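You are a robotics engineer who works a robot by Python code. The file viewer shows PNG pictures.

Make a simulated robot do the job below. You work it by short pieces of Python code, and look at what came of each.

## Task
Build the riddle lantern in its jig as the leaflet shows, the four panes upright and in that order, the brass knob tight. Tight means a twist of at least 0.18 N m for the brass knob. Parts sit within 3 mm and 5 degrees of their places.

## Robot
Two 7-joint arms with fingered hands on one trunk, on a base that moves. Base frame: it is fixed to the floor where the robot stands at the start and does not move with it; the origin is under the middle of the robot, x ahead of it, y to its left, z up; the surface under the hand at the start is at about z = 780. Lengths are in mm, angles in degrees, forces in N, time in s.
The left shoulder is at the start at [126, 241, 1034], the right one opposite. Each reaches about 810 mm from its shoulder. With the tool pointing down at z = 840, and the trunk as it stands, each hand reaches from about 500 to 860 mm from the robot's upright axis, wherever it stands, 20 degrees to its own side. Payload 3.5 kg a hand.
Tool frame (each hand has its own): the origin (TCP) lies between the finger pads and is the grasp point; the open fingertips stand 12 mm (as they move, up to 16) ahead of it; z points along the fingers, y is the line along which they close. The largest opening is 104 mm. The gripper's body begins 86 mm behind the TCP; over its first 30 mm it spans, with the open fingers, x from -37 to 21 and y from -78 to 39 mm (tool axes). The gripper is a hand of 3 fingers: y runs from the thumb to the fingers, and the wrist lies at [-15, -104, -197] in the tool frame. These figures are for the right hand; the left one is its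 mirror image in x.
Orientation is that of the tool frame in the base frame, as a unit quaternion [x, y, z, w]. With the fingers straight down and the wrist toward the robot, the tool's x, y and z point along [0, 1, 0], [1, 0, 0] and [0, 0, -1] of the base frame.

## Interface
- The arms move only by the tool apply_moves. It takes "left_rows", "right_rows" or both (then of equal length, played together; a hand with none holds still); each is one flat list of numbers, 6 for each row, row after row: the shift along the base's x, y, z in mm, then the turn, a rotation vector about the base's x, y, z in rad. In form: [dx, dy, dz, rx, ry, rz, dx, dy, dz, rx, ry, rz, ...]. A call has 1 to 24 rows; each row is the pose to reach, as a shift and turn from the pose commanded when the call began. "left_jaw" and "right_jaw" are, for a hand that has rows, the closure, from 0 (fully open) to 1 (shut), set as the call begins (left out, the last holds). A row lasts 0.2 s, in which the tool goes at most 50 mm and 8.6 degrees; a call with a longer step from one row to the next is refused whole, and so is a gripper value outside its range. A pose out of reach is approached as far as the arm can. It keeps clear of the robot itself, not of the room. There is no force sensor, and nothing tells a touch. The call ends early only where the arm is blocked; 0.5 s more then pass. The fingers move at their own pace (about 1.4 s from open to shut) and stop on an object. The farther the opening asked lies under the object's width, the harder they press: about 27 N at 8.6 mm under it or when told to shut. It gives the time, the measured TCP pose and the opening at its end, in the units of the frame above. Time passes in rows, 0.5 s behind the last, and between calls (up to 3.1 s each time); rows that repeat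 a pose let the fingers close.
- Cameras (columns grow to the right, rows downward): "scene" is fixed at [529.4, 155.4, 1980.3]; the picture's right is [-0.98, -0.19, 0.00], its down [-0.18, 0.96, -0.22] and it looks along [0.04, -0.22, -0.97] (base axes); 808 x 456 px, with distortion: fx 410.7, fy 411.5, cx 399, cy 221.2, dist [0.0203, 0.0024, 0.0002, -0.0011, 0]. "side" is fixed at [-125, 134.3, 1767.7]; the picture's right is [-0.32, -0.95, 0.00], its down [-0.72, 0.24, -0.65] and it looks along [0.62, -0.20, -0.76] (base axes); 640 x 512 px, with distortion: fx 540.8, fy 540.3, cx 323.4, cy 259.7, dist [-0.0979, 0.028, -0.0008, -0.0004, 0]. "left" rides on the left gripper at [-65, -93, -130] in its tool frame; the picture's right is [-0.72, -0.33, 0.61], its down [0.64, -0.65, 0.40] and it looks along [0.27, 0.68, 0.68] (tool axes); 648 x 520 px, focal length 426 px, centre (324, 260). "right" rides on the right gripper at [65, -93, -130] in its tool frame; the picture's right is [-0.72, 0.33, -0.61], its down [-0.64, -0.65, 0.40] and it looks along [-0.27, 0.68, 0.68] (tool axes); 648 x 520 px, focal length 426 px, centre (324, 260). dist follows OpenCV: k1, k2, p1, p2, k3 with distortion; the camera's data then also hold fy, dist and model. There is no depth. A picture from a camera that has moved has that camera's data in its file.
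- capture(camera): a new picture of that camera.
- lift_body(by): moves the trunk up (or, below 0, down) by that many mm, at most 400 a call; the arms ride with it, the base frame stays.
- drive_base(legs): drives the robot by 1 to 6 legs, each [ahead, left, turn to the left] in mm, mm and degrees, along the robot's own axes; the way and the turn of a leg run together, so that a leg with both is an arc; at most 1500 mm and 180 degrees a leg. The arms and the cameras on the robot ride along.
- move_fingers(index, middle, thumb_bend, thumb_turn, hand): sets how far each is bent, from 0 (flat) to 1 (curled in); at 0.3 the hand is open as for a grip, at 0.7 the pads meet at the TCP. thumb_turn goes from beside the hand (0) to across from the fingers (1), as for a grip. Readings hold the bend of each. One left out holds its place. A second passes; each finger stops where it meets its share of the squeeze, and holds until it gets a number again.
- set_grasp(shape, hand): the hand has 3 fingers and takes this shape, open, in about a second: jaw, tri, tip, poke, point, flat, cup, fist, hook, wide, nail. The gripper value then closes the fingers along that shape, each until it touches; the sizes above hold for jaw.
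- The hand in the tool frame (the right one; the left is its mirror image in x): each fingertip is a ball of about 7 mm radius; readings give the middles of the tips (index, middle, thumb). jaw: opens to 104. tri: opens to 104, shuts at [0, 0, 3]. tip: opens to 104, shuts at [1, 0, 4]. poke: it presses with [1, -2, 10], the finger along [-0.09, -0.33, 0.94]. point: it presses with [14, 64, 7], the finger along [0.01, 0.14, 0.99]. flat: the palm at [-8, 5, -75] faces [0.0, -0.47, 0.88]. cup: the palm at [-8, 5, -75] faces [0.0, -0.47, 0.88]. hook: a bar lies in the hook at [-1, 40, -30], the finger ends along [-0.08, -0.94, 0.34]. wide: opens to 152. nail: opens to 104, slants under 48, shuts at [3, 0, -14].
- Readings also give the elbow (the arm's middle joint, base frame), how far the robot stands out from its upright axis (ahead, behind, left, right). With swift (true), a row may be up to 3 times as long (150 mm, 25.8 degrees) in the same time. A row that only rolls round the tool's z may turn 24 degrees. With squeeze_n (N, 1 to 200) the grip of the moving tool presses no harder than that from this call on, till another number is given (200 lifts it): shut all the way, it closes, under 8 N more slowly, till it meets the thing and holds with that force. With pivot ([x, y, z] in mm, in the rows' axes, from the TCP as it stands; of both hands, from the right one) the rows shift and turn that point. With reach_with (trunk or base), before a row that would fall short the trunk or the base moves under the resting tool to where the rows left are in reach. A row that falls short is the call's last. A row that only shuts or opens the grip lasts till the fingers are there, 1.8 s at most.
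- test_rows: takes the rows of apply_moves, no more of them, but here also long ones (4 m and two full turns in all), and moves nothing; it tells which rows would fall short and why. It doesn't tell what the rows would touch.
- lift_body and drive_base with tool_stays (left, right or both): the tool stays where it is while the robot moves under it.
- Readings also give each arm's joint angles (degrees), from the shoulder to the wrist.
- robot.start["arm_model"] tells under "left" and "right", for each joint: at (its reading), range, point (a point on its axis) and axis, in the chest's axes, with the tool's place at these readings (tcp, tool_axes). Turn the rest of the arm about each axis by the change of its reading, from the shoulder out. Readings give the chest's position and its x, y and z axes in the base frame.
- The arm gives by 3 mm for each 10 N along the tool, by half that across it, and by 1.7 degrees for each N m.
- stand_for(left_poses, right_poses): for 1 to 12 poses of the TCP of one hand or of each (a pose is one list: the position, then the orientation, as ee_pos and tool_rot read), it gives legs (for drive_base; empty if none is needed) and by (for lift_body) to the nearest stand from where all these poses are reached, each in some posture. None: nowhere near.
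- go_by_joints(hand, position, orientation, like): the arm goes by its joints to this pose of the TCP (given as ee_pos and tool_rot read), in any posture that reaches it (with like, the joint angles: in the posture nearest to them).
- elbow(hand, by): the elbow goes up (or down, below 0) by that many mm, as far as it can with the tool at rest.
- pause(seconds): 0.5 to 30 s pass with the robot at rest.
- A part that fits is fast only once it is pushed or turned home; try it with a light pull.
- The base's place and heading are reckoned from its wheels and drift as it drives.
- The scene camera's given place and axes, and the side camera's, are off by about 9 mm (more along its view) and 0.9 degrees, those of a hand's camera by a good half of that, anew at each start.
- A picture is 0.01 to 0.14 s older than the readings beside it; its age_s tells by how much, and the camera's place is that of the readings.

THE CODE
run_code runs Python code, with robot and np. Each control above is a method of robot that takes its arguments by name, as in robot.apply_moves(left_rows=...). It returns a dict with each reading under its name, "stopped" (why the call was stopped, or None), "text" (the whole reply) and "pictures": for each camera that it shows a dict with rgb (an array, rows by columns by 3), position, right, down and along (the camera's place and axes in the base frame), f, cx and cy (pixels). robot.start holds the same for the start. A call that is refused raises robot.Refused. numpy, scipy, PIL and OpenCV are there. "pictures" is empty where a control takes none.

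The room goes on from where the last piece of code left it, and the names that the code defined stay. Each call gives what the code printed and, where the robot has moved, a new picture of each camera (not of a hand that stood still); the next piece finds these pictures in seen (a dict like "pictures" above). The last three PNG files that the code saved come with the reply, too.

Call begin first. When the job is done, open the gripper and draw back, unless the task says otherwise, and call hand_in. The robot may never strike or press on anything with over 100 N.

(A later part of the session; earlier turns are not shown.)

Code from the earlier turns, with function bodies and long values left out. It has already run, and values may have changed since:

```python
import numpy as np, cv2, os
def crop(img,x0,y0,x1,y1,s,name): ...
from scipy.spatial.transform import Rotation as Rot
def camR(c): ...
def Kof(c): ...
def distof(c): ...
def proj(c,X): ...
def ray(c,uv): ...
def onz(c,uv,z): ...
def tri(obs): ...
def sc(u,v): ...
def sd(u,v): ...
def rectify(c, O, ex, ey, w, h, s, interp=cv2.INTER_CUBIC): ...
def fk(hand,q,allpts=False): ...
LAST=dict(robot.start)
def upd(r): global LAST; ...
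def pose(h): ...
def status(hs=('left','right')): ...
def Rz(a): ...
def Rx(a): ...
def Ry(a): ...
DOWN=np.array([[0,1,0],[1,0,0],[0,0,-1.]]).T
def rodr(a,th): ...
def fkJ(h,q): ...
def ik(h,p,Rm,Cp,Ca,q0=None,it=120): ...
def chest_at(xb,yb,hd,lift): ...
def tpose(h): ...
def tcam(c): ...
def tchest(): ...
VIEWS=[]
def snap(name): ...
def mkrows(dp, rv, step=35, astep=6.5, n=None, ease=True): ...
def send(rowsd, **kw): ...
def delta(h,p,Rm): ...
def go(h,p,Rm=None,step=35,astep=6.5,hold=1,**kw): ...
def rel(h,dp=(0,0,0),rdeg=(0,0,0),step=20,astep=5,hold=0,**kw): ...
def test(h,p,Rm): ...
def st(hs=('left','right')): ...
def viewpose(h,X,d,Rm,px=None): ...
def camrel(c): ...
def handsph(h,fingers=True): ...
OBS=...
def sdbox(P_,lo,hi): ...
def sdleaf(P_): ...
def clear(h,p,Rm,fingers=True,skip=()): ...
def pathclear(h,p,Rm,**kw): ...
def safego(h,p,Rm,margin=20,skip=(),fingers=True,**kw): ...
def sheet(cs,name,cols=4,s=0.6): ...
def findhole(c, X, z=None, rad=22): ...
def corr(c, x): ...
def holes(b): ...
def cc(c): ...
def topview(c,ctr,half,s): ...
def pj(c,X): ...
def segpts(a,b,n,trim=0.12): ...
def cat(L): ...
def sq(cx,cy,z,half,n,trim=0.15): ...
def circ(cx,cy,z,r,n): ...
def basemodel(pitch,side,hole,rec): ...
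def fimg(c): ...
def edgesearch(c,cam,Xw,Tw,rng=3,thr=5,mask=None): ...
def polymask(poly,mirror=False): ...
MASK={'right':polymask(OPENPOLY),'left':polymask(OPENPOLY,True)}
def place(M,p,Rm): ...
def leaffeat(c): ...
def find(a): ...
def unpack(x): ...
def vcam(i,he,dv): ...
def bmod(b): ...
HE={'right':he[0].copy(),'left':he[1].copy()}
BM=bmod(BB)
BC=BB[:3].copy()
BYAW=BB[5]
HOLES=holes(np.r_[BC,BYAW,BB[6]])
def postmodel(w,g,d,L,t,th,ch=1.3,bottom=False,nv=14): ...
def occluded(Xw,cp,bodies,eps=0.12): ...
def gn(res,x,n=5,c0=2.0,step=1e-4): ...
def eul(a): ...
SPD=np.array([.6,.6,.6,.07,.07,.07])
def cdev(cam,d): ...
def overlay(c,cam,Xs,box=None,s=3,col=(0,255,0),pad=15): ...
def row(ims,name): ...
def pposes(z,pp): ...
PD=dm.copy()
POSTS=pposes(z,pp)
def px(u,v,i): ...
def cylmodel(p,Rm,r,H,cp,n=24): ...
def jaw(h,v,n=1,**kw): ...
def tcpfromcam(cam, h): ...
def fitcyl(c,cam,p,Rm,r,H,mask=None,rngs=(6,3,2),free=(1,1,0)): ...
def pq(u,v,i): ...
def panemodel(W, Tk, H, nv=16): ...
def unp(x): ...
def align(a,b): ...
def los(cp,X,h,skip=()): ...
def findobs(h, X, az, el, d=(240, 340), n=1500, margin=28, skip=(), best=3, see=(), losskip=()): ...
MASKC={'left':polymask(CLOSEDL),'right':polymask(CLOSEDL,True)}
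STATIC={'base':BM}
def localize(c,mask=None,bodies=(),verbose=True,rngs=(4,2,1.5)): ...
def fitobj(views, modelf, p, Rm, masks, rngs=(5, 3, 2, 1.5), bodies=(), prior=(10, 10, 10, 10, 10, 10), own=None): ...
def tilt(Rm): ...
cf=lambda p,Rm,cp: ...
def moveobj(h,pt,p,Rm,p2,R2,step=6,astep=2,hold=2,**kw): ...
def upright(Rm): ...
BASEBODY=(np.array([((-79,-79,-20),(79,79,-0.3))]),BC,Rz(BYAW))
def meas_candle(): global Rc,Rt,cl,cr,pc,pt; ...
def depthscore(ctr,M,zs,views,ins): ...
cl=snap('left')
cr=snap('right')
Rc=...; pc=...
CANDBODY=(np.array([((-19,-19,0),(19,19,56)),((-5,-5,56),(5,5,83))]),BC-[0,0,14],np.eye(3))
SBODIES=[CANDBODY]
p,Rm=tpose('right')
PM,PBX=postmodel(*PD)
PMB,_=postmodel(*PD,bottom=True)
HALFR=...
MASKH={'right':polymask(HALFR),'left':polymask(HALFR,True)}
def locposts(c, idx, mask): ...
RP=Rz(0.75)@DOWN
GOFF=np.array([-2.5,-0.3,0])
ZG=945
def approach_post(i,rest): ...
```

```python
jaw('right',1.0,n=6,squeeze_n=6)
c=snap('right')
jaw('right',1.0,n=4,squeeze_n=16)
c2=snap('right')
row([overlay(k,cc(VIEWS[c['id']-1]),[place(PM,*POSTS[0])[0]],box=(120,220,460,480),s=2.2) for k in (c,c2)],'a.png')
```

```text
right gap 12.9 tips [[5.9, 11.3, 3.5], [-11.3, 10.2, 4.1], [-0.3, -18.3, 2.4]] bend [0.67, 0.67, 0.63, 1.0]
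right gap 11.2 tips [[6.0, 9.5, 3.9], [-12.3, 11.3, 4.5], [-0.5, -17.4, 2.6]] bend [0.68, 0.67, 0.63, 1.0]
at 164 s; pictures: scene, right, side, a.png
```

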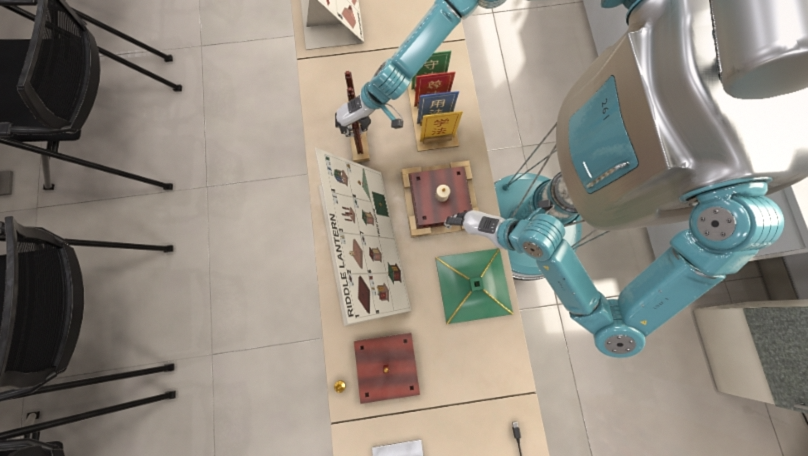

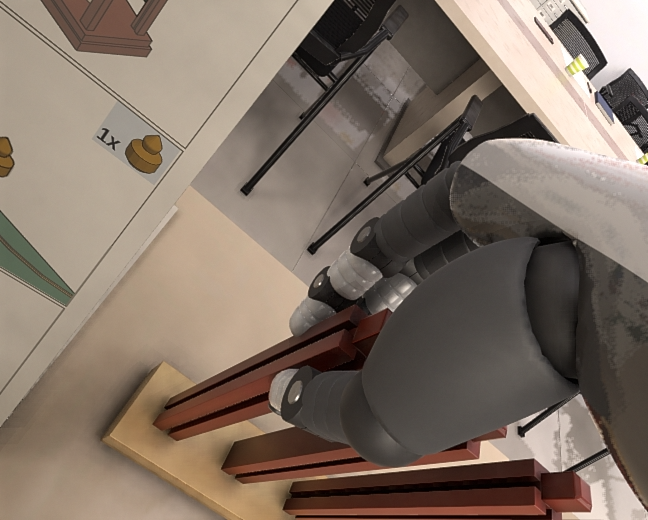

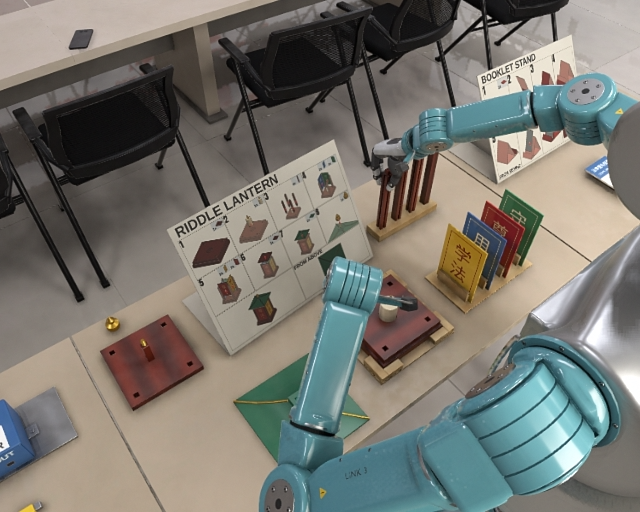

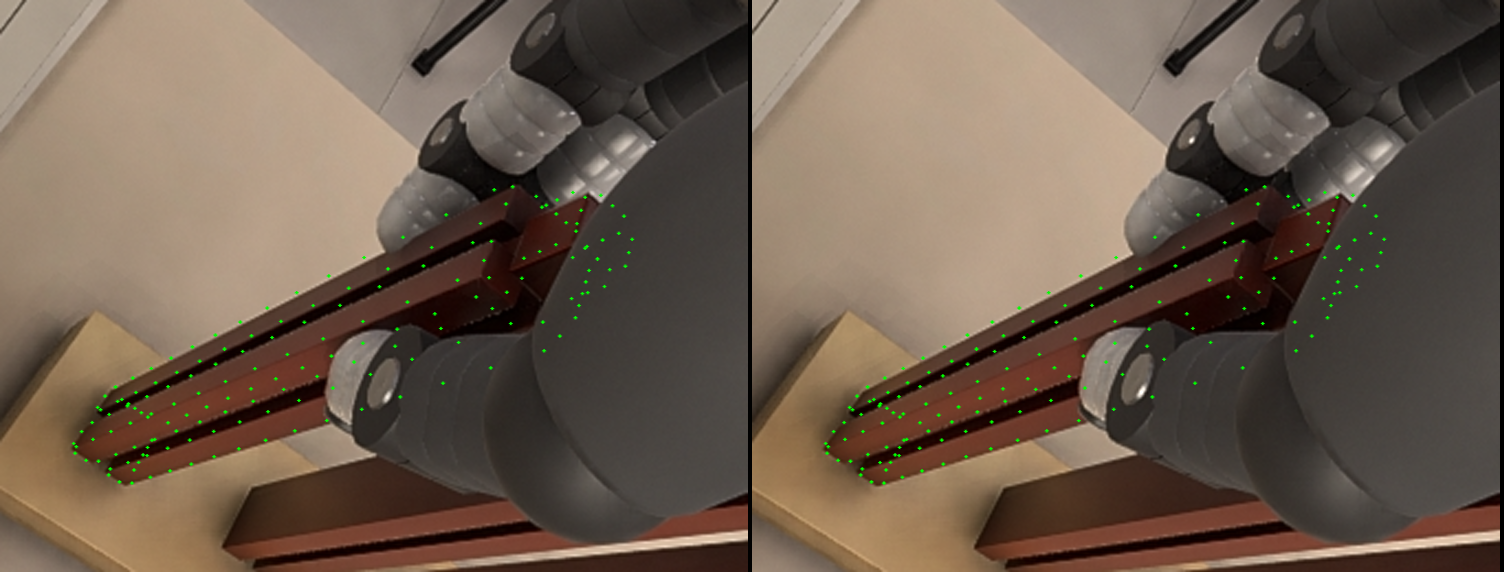

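```python
rel('right',(0,0,20),step=3,hold=1);c=snap('right')
rel('right',(0,0,30),step=10,hold=1);c2=snap('right');print(LAST['right_fingertips'])
CLOSEDR=[(648,150),(480,132),(448,160),(372,208),(315,262),(286,325),(296,340),(352,302),(400,305),(360,366),(295,362),(265,385),(266,415),(320,445),(390,470),(440,450),(580,385),(600,440),(648,520)]
MASKC['right']=polymask(CLOSEDR)
pf=lambda p,Rm,cp:place(PMB,p,Rm)
c2['fit']=corr(c2,HE['right']);pt,Rt=tcpfromcam(cc(c2),'right')
pp_,Rp=fitobj([c2],pf,pt+Rt@[-2.5,-0.3,144],Rt@RP.T@POSTS[0][1],[MASKC['right']],rngs=(8,6,4,3,2,1.5),own=PBX,prior=(3,3,1,3,3,3))
INH=(Rt.T@(pp_-pt),Rt.T@Rp);print(INH[0],Rot.from_matrix(Rp).as_euler('xyz',degrees=True))
row([overlay(c2,cc(c2),[pf(pp_,Rp,0)[0][fitobj.E[0][2]]],box=(120,260,420,480),s=3.5)],'a.png')
```

```text
[[6.5, 11.2, 3.6], [-12.3, 11.3, 4.5], [-0.5, -17.4, 2.6]]
 fit n [np.int64(107)] inl 94 sd [0.12 0.09 0.36 0.06 0.08 0.24]
[ -2.95  -3.23 143.28] [ 0.55 -0.04 89.77]
at 166 s; pictures: scene, right, side, a.png
```

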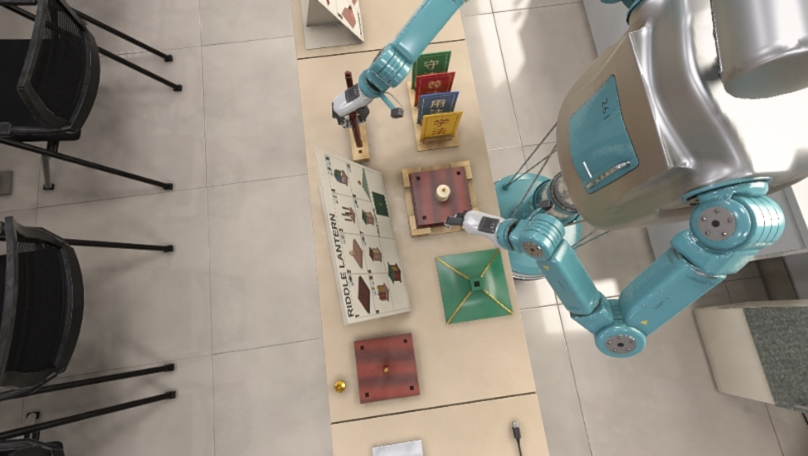

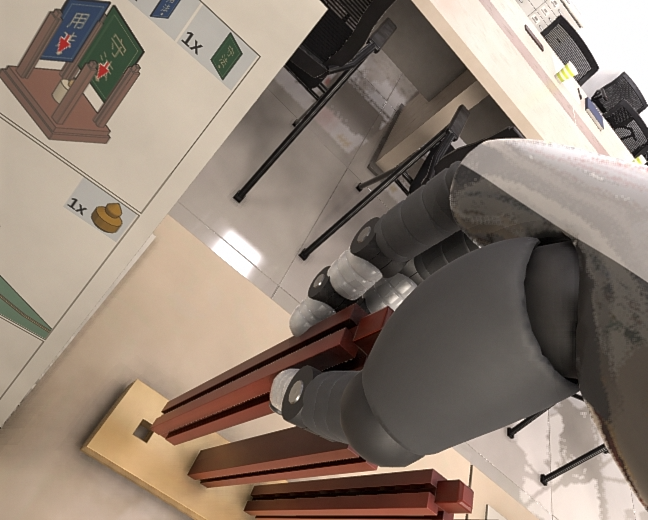

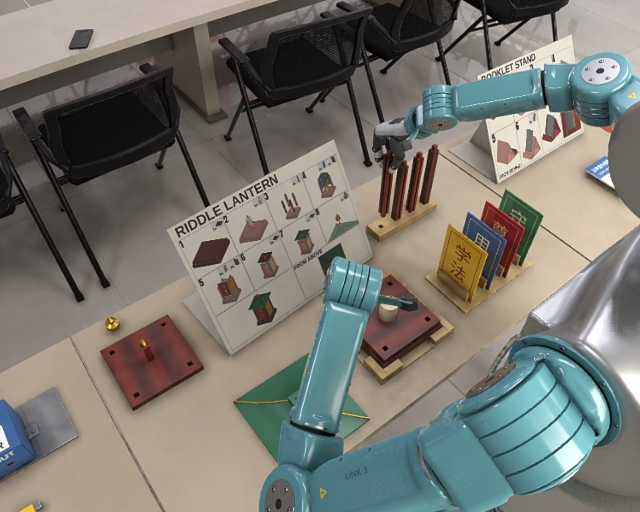

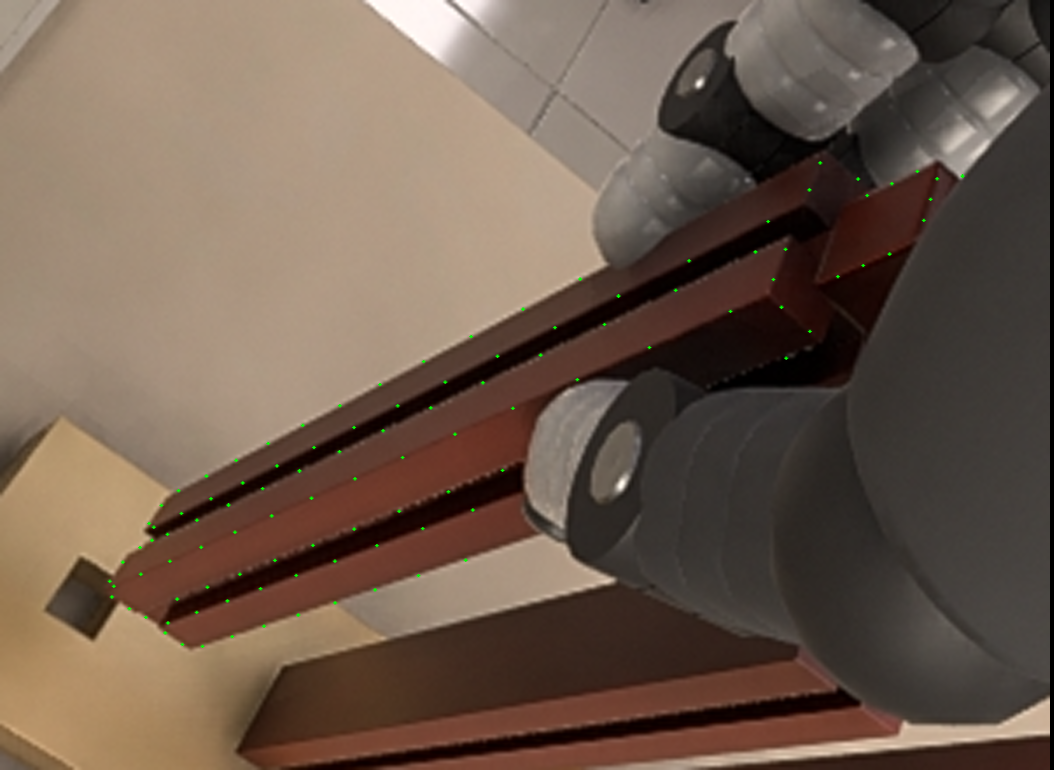

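```python
def heldclear(h,p,Rm,pts,r=12,skip=()):
    P_=np.array(p)+pts@Rm.T
    o={k:(sdbox(P_,*v)-r).min() for k,v in OBS.items() if k not in skip};o['leaf']=(sdleaf(P_)-r).min()
    oh='left' if h=='right' else 'right';po,Ro=tpose(oh);so=handsph(oh);Q=po+so[:,:3]@Ro.T
    o['other']=(np.linalg.norm(P_[:,None]-Q[None],axis=2)-r-so[None,:,3]).min()
    k=min(o,key=o.get);return round(o[k],1),k
def carry(h,p,Rm,pts,r=12,margin=10,skip=(),step=22,astep=5,**kw):
    p0,R0_=tpose(h);dp,rv=delta(h,p,Rm)
    hc=min(heldclear(h,p0+dp*t,Rot.from_rotvec(rv*t).as_matrix()@R0_,pts,r,skip) for t in np.linspace(0,1,20))
    if hc[0]<margin: print('held too close',hc,np.array(p));return False
    return safego(h,p,Rm,margin=15,skip=skip,fingers=False,step=step,astep=astep,**kw)
POSTPTS=np.c_[np.full(12,-2.5),np.full(12,-3),np.linspace(-35,150,12)]
def rackobs(idx):
    for i in range(4): OBS.pop('rp%d'%i,None)
    OBS.pop('posts',None)
    for i in idx: p=POSTS[i][0];OBS['rp%d'%i]=(tuple(p-[9,9,0]),tuple(p+[9,9,185]))
    OBS['postrack']=((570,-702,750),(622,-497,802))
rackobs([1,2,3])
safego('left',[300,-80,1020],Rz(-30)@DOWN)
def posttarget(k,dz):
    # k: 0 FL,1 BL,2 BR,3 FR ; grooves (+x,+y of the model) face the neighbours
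    return HOLES[k]+[0,0,dz],Rz(BYAW+[270,180,90,0][k])
def tcpfor(p,Rm): Rt=Rm@INH[1].T;return p-Rt@INH[0],Rt
pT,RT=tcpfor(*posttarget(1,45));print(pT,Rot.from_matrix(RT@DOWN.T).as_euler('xyz',degrees=True))
ok=carry('right',[490,-515,1030],RP,POSTPTS) and carry('right',[460,-430,1050],Rz(60)@DOWN,POSTPTS) and carry('right',pT+[0,0,30],RT,POSTPTS) and carry('right',pT,RT,POSTPTS,hold=2)
st()
```

```text
[ 430.18 -288.64 1009.3 ] [ 0.18 -0.59 91.77]
left T [ 299.93  -79.73 1019.9 ] rpy [ -0.02   0.16 -29.96] gap 100.6 q [4.8, 59.0, -7.7, 136.2, 54.7, -72.2, 14.1] elb [   9.26  152.3  1147.5 ]
right T [ 431.61 -289.17 1009.5 ] rpy [ 0.14 -0.49 91.79] gap 10.8 q [88.0, 10.2, -100.7, 66.6, 117.2, -48.3, -47.7] elb [ 277.93 -606.   1268.4 ]
at 175 s; pictures: scene, right, left, side
```

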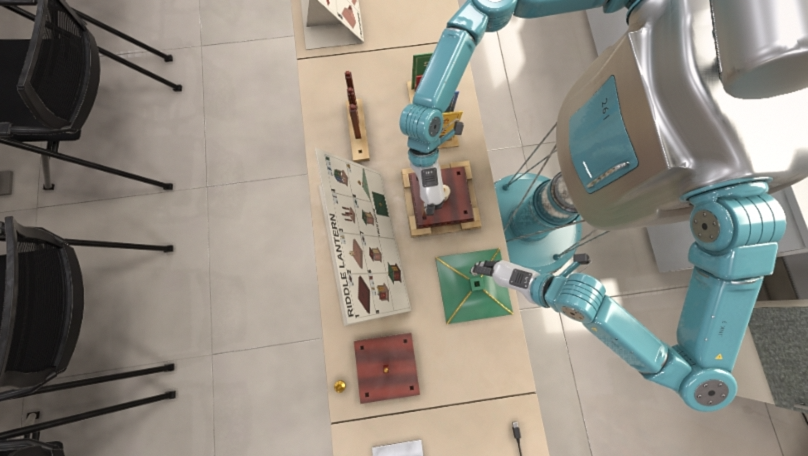

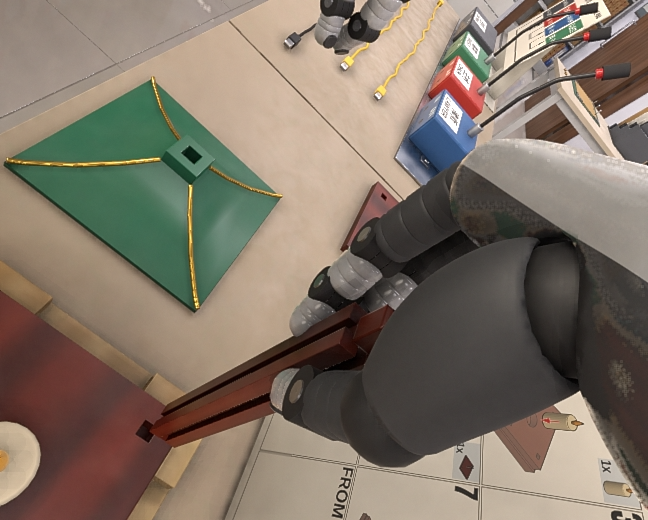

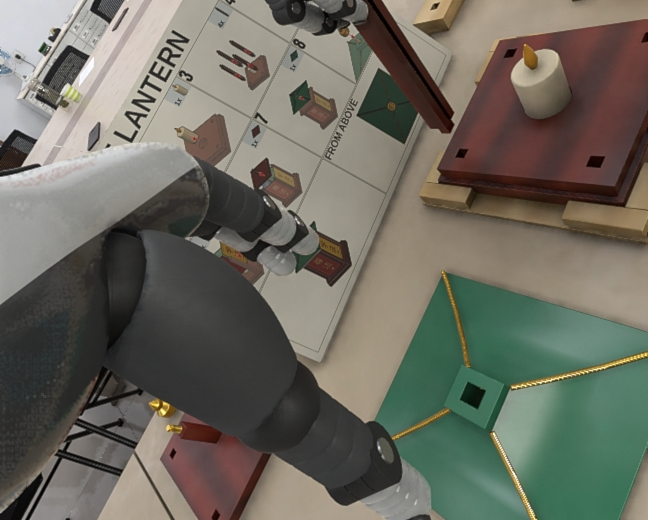

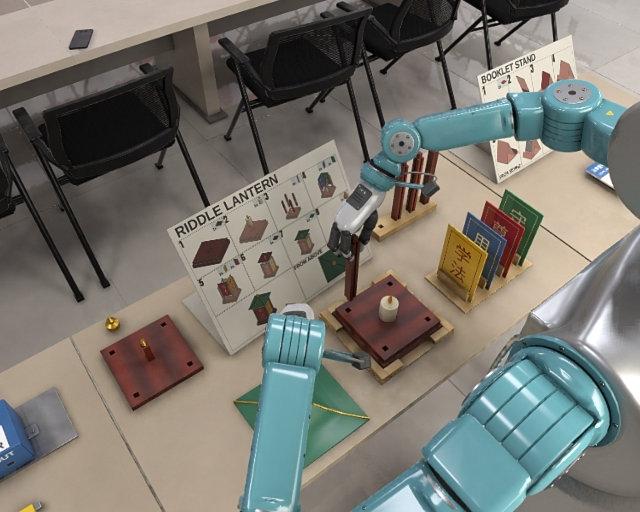

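```python
OBS['tmp']=((300,-425,800),(450,-270,1010));OBS['tmp2']=((290,-300,930),(460,-212,1100))
O=findobs('left',BC+[0,15,35],(100,150),(22,40),d=(270,380),n=4000,margin=22,see=list(HOLES)+[HOLES[1]+[0,0,110]],losskip=('tmp','tmp2','candle'))
OBS.pop('tmp');OBS.pop('tmp2')
```

```text
obs [ 303.49 -218.76  854.44] cam [ 193.92 -167.52  977.49] cl 26.5 marg 39 rpy [-47.37  -7.25   0.19] (np.float64(16.5), 'tmp2') every row is in reach left fingertips at the last pose, as now bent (base frame): [[414.0, -98.0, 86
obs [ 312.3  -211.71  861.49] cam [ 213.38 -158.39  992.43] cl 27.6 marg 39 rpy [-46.76  -3.24  -1.81] (np.float64(18.2), 'tmp2') every row is in reach left fingertips at the last pose, as now bent (base frame): [[421.0, -90.0, 86
obs [ 311.04 -202.71  865.99] cam [ 236.79 -146.28 1011.16] cl 26.6 marg 40 rpy [-42.57   3.53 -11.78] (np.float64(16.6), 'tmp2') every row is in reach left fingertips at the last pose, as now bent (base frame): [[418.0, -92.0, 86
259 candidates
at 175 s; pictures: scene, side
```

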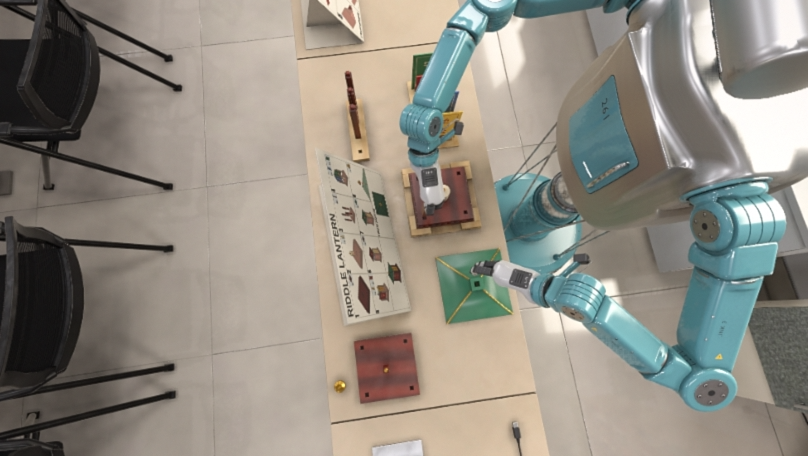

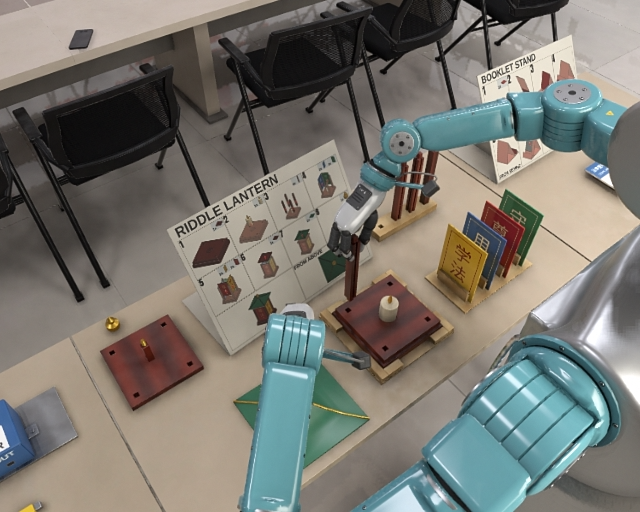

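```python
OBS_L1=(O[1][0]+[0,8,4],O[1][1])
safego('left',OBS_L1[0]+[0,20,50],OBS_L1[1]);safego('left',*OBS_L1,step=15,hold=2)
def meas_post(k,rngs=(4,2,1.5),show=False,lv=False):
    global pp_,Rp,pt,Rt,cl,cr,INH
    cl=snap('left');cr=snap('right')
    p0,R0_=tcpfromcam(corr(cr,HE['right']),'right');body=(PBX*[1.15,1.15,1],p0+R0_@INH[0],R0_@INH[1])
    localize(cl,MASK['left'],bodies=[body],verbose=lv);localize(cr,MASKC['right'],bodies=[body],verbose=lv)
    pt,Rt=tcpfromcam(cc(cr),'right')
    # joint fit: post pose and a further small correction of the holding camera
    x=np.zeros(12);pa,Ra=pt+Rt@INH[0],Rt@INH[1];cam_r=cc(cr);cam0=corr(cr,HE['right']);XS,TS=cat(list(STATIC.values()))
    po=lambda x:(pa+x[:3],Rot.from_rotvec(np.radians(x[3:6])).as_matrix()@Ra)
    d0=np.r_[camR(cam0)@(cam_r['position']-cam0['position']),np.degrees(Rot.from_matrix(camR(cam_r)@camR(cam0).T).as_rotvec())]
    for rng in rngs:
        Xw,Tw=place(PMB,*po(x));E=[];cams=[cc(cl),cdev(cam_r,x[6:])]
        for c,cam,m in zip((cl,cr),cams,(MASK['left'],MASKC['right'])):
            q,n,ok=edgesearch(c,cam,Xw,Tw,rng=rng,mask=m,thr=4);ok&=~occluded(Xw,cam['position'],SBODIES+[BASEBODY,(PBX,*po(x))])
            if c is cl: ok&=PMB[0][:,2]<120
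            E.append((q,n,ok))
        qs,ns,oks=edgesearch(cr,cams[1],XS,TS,rng=1.5,mask=MASKC['right']);oks&=~occluded(XS,cams[1]['position'],SBODIES+[(PBX*[1.1,1.1,1],*po(x))])&((XS-cams[1]['position'])@cams[1]['along']>30)
        def res(x):
            Xw=place(PMB,*po(x))[0];cams=[cc(cl),cdev(cam_r,x[6:])]
            return np.concatenate([((pj(cam,Xw)-q)*n).sum(1)[ok]/0.4 for cam,(q,n,ok) in zip(cams,E)]+[((pj(cams[1],XS)-qs)*ns).sum(1)[oks]/0.4,1.5*(x[6:]+d0)/SPD,x[:6]/5])
        x,sd_,r0=gn(res,x,3,c0=max(1.5,rng))
    pp_,Rp=po(x);cr['fit']=cdev(cam_r,x[6:]);pt,Rt=tcpfromcam(cc(cr),'right');INH=(Rt.T@(pp_-pt),Rt.T@Rp)
    tp,tR=posttarget(k,0)
    print('post',pp_-tp,'tip',(pp_-14*Rp[:,2]-tp)[:2],'rot',np.degrees(Rot.from_matrix(Rp@tR.T).as_rotvec()),'inhand',INH[0],'tcpz %.1f'%pt[2],'n',[int(e[2].sum()) for e in E],int(oks.sum()),'inl %.2f'%(np.abs(r0)<1.5).mean())
    if show:
        Xw=place(PMB,pp_,Rp)[0];hp=BM[0][20*k:20*k+20];ims=[]
        for c,e in zip((cl,cr),E):
            u,v=pj(cc(c),pp_+[0,0,10])[0].astype(int);ims.append(overlay(c,cc(c),[Xw[e[2]],hp],box=(max(0,u-55),max(0,v-55),u+55,v+55),s=5))
        row(ims,'a.png')
meas_post(1,(6,4,2,1.5),True,True)
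```

```text
loc left n 127 inl 127 dev [-0.67 -0.17 -0.56] [-0.03  0.01 -0.02]
 loc right n 36 inl 30 dev [ 0.7  -1.65 -1.49] [ 0.01  0.01 -0.01]
post [ 3.16 -3.57 47.03] tip [ 3.51 -3.73] rot [-0.61 -1.43 -0.95] inhand [ -5.82  -4.46 143.14] tcpz 1011.2 n [62, 104] 38 inl 0.87
at 179 s; pictures: scene, left, side, a.png
```

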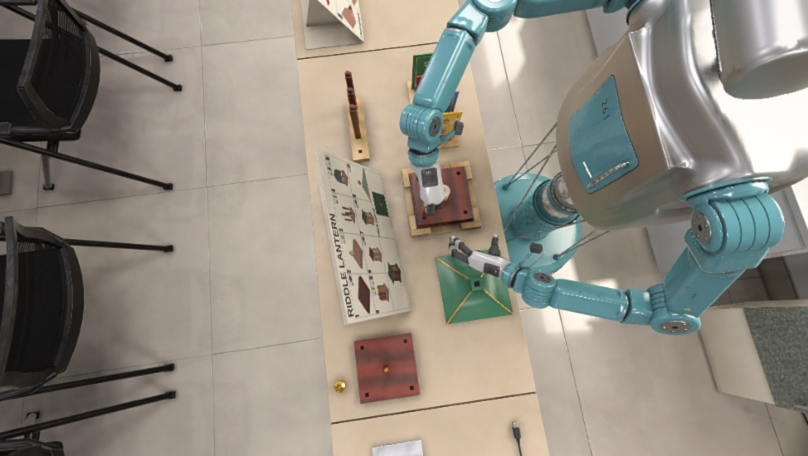

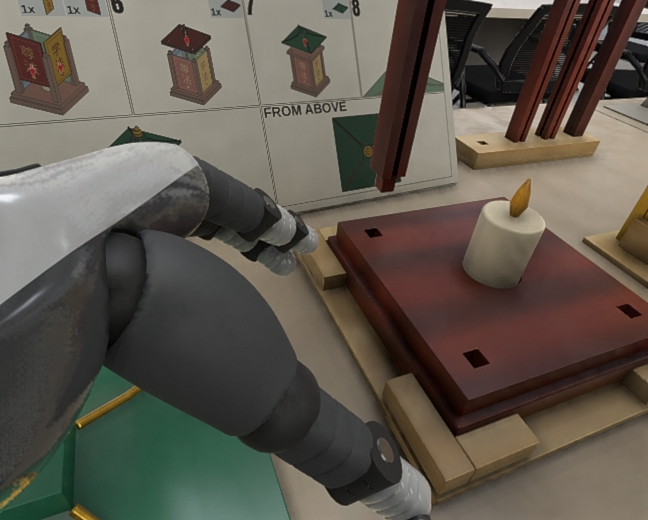

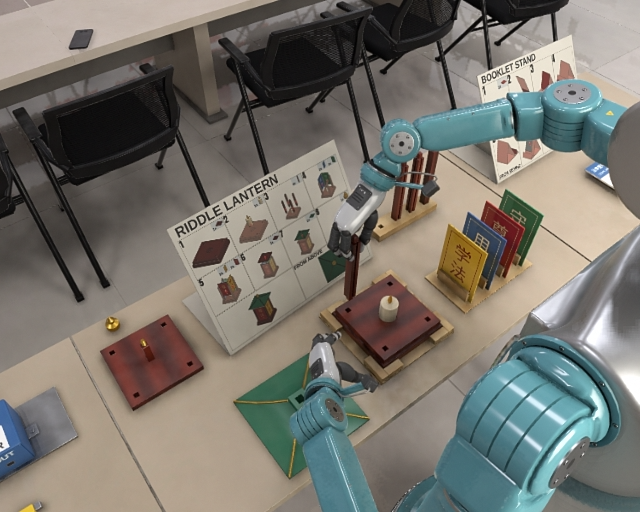

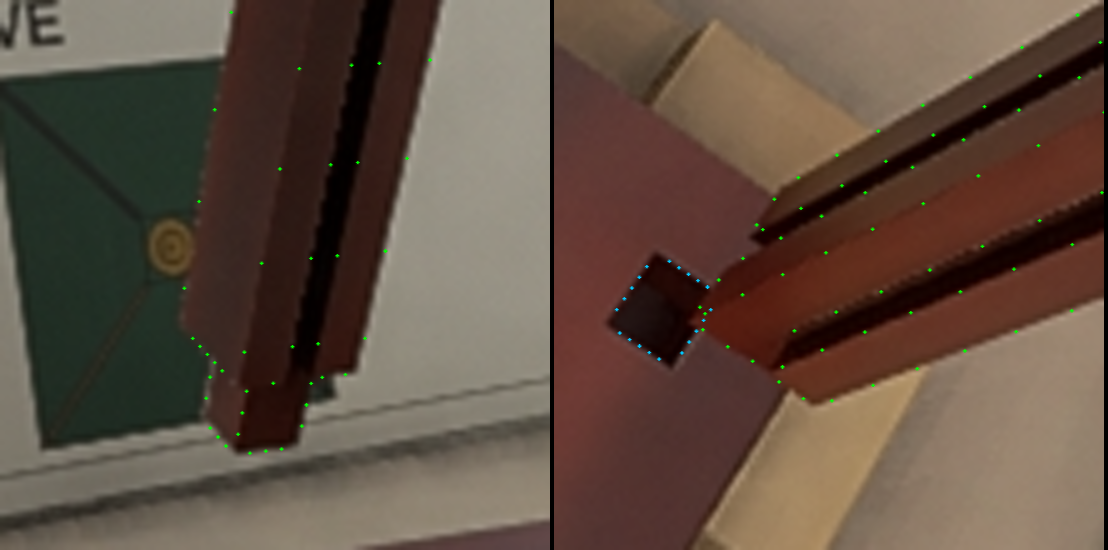

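```python
def servo_post(k,dz,tol=0.35,n=4,rot=True,show=False):
    for i in range(n):
        tp,tR=posttarget(k,dz);ang=np.degrees(Rot.from_matrix(Rp@tR.T).magnitude())
        moveobj('right',pt,pp_,Rp,tp,tR if (rot and ang>0.5) else Rp,step=5)
        meas_post(k,show=show)
        e=(pp_-14*Rp[:,2]-tp)[:2];ang=np.degrees(Rot.from_matrix(Rp@tR.T).magnitude())
        if np.abs(e).max()<tol and ang<0.8 and abs(pp_[2]-tp[2])<1: return True
    return False
servo_post(1,22,tol=1,n=2);print(servo_post(1,16.5,show=True))
```

```text
post [-0.25 -0.36 21.96] tip [-0.31 -0.34] rot [ 0.1   0.27 -0.74] inhand [ -5.81  -4.7  142.8 ] tcpz 985.9 n [72, 104] 27 inl 0.89
post [-0.97  0.97 15.78] tip [-1.13  0.97] rot [0.02 0.67 2.17] inhand [ -5.11  -4.56 143.22] tcpz 980.1 n [67, 107] 25 inl 0.90
post [ 0.78 -0.7  16.5 ] tip [ 0.83 -0.72] rot [-0.08 -0.23  0.53] inhand [ -4.97  -4.57 143.33] tcpz 980.9 n [72, 107] 22 inl 0.92
post [-0.53  0.6  16.11] tip [-0.59  0.69] rot [ 0.37  0.23 -0.18] inhand [ -5.01  -3.55 143.34] tcpz 980.5 n [68, 109] 24 inl 0.89
post [-0.69  0.74 17.43] tip [-0.76  0.83] rot [ 0.4   0.28 -0.09] inhand [ -5.    -3.49 143.15] tcpz 981.7 n [71, 109] 24 inl 0.94
False
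at 184 s; pictures: scene, right, side, a.png
```

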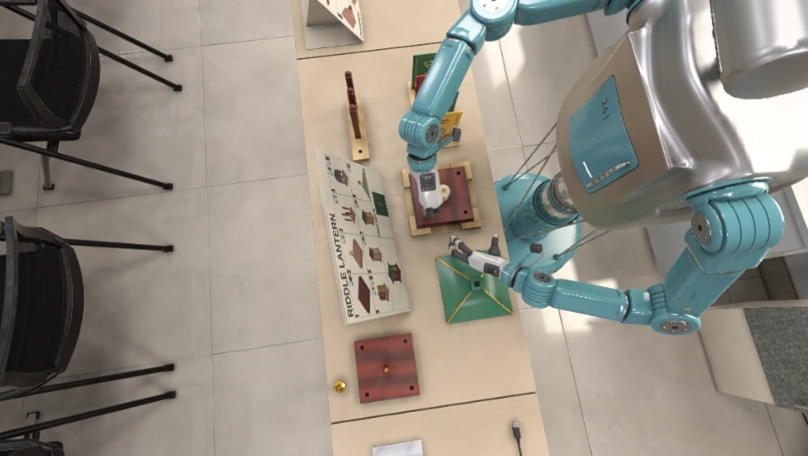

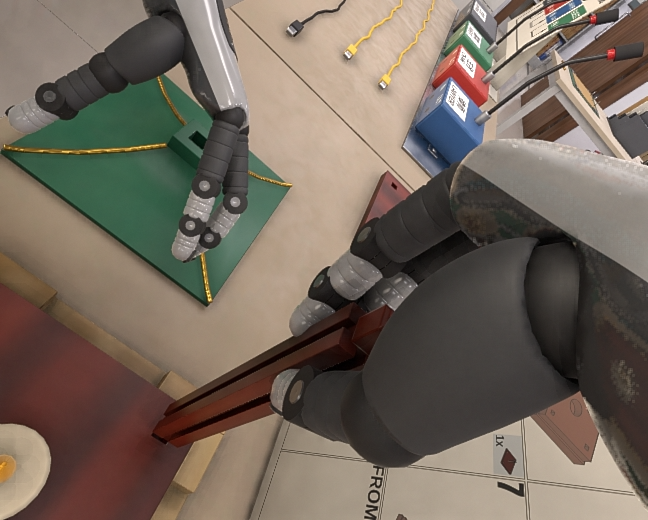

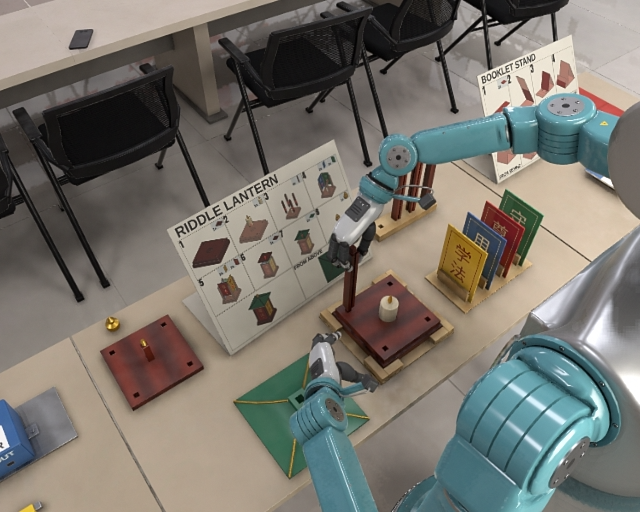

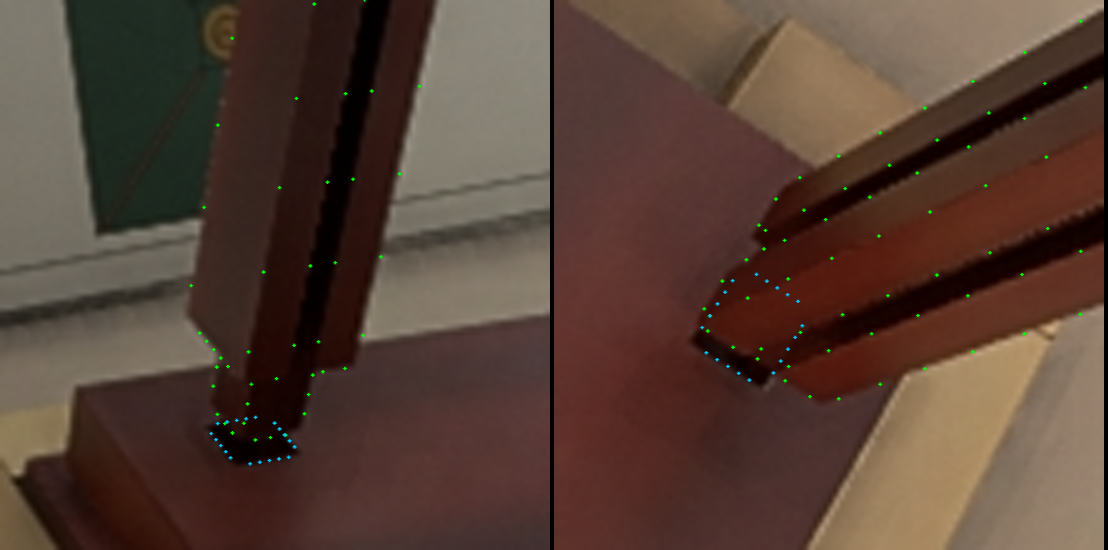

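```python
def nudge_post(k,dz,g=0.7,show=False):
    tp,tR=posttarget(k,dz);e=(pp_-14*Rp[:,2]-tp)[:2]
    rel('right',(-g*e[0],-g*e[1],tp[2]-pp_[2]),step=1.5,hold=2);meas_post(k,show=show)
nudge_post(1,15.5);nudge_post(1,11,g=0.6,show=True)
```

```text
post [ 0.36 -0.38 13.13] tip [ 0.35 -0.35] rot [ 0.13  0.03 -1.29] inhand [ -4.81  -4.52 143.4 ] tcpz 977.7 n [67, 107] 19 inl 0.84
post [ 0.06 -0.21 12.5 ] tip [ 0.06 -0.16] rot [ 0.23  0.02 -1.51] inhand [ -5.4   -3.46 144.01] tcpz 977.6 n [65, 105] 21 inl 0.92
at 185 s; pictures: scene, right, side, a.png
```

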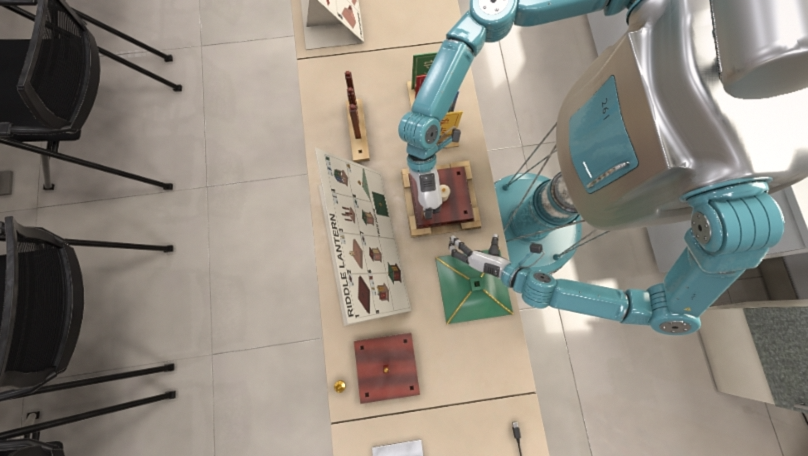

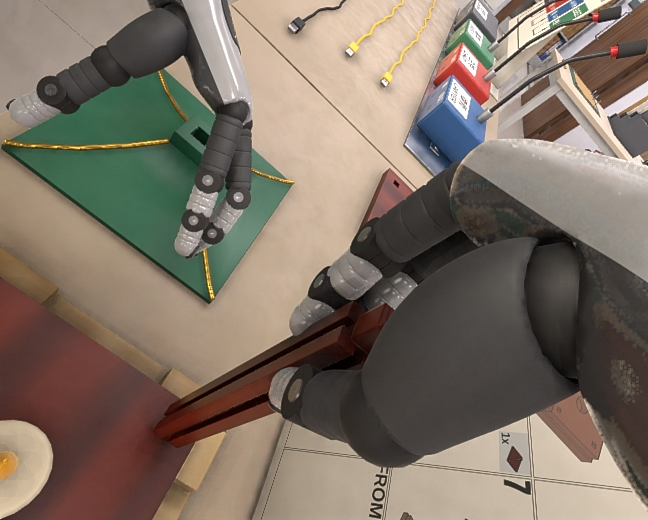

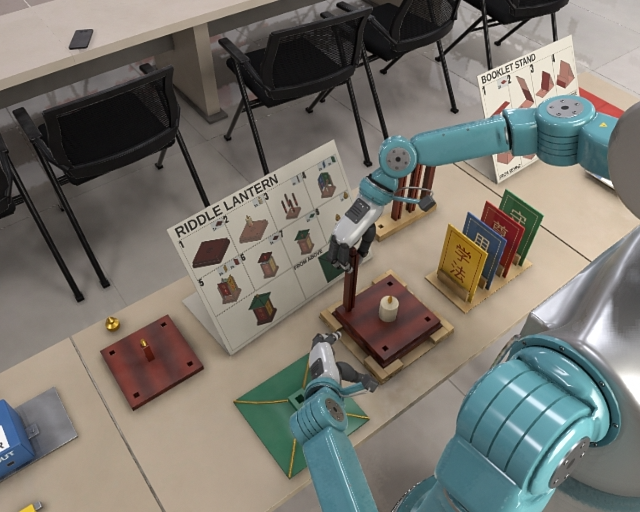

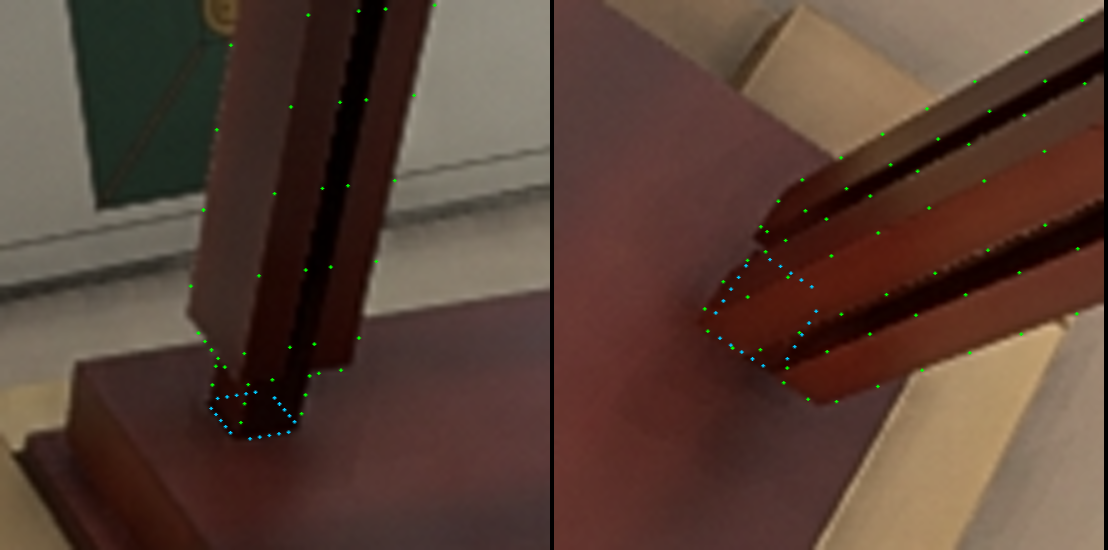

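```python
for dz in [-3,-4]:
    z0=pp_[2];rel('right',(0,0,dz),step=1.5,hold=2);meas_post(1,show=True);print(tchest()[0],tpose('right')[0])
    if z0-pp_[2]<1: break
```

```text
post [-0.05 -0.06 10.52] tip [-0.03 -0.02] rot [ 0.16 -0.05 -1.46] inhand [ -5.46  -3.55 144.14] tcpz 975.8 n [67, 104] 21 inl 0.93
[ -40.83 -343.62 1304.4 ] [ 432.02 -288.25  973.9 ]
post [ 0.39 -0.13  4.89] tip [ 0.36 -0.09] rot [ 0.17  0.11 -1.65] inhand [ -4.96  -3.66 143.88] tcpz 969.9 n [59, 105] 21 inl 0.89
[ -40.83 -343.62 1304.4 ] [ 432.15 -289.14  968.6 ]
at 187 s; pictures: scene, right, side, a.png
```

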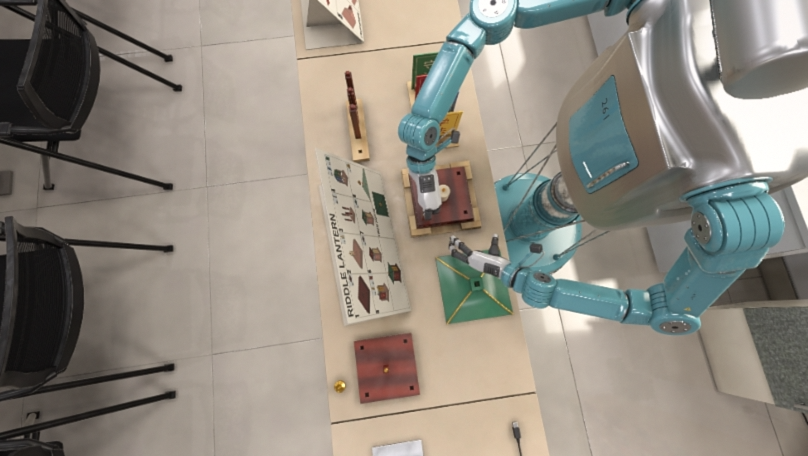

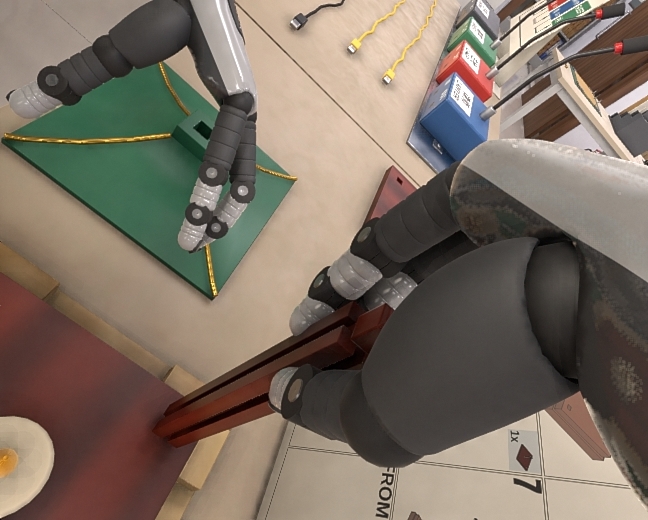

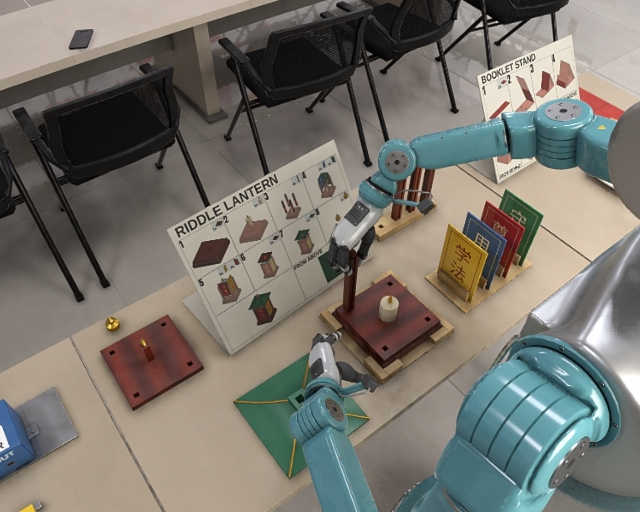

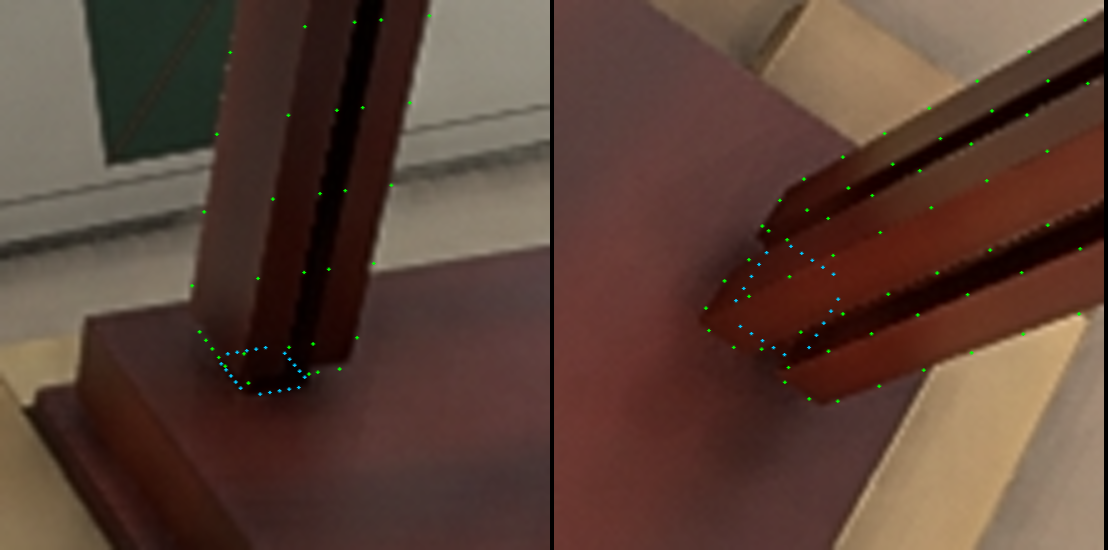

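```python
moveobj('right',pt,pp_,Rp,pp_+[0,0,-2],Rz(1.2)@Rp,step=1.5);meas_post(1)
for dz in [-3,-2,-2]:
    rel('right',(0,0,dz),step=1.5,hold=2);meas_post(1,show=True);print(LAST['right_fingertips'])
```

```text
post [ 0.44 -0.15  3.26] tip [ 0.46 -0.13] rot [ 0.09 -0.08 -0.8 ] inhand [ -5.37  -3.99 143.99] tcpz 968.4 n [59, 103] 20 inl 0.86
post [ 0.39 -0.16  1.2 ] tip [ 0.43 -0.14] rot [ 0.05 -0.13 -0.63] inhand [ -5.43  -3.85 143.94] tcpz 966.3 n [59, 102] 22 inl 0.92
[[6.1, 11.1, 4.0], [-11.2, 11.0, 4.4], [0.6, -16.1, 2.6]]
post [ 0.24 -0.09 -0.55] tip [ 0.26 -0.09] rot [-0.02 -0.08 -0.52] inhand [ -5.2   -4.17 143.86] tcpz 964.4 n [50, 95] 22 inl 0.91
[[6.1, 11.1, 4.0], [-11.2, 11.0, 4.4], [0.6, -16.1, 2.6]]
post [ 0.41 -0.11 -0.85] tip [ 0.41 -0.1 ] rot [ 0.06  0.   -0.68] inhand [ -4.92  -4.25 143.21] tcpz 963.5 n [50, 96] 22 inl 0.91
[[6.1, 11.1, 4.0], [-11.2, 11.0, 4.4], [0.6, -16.1, 2.6]]
at 191 s; pictures: scene, right, side, a.png
```

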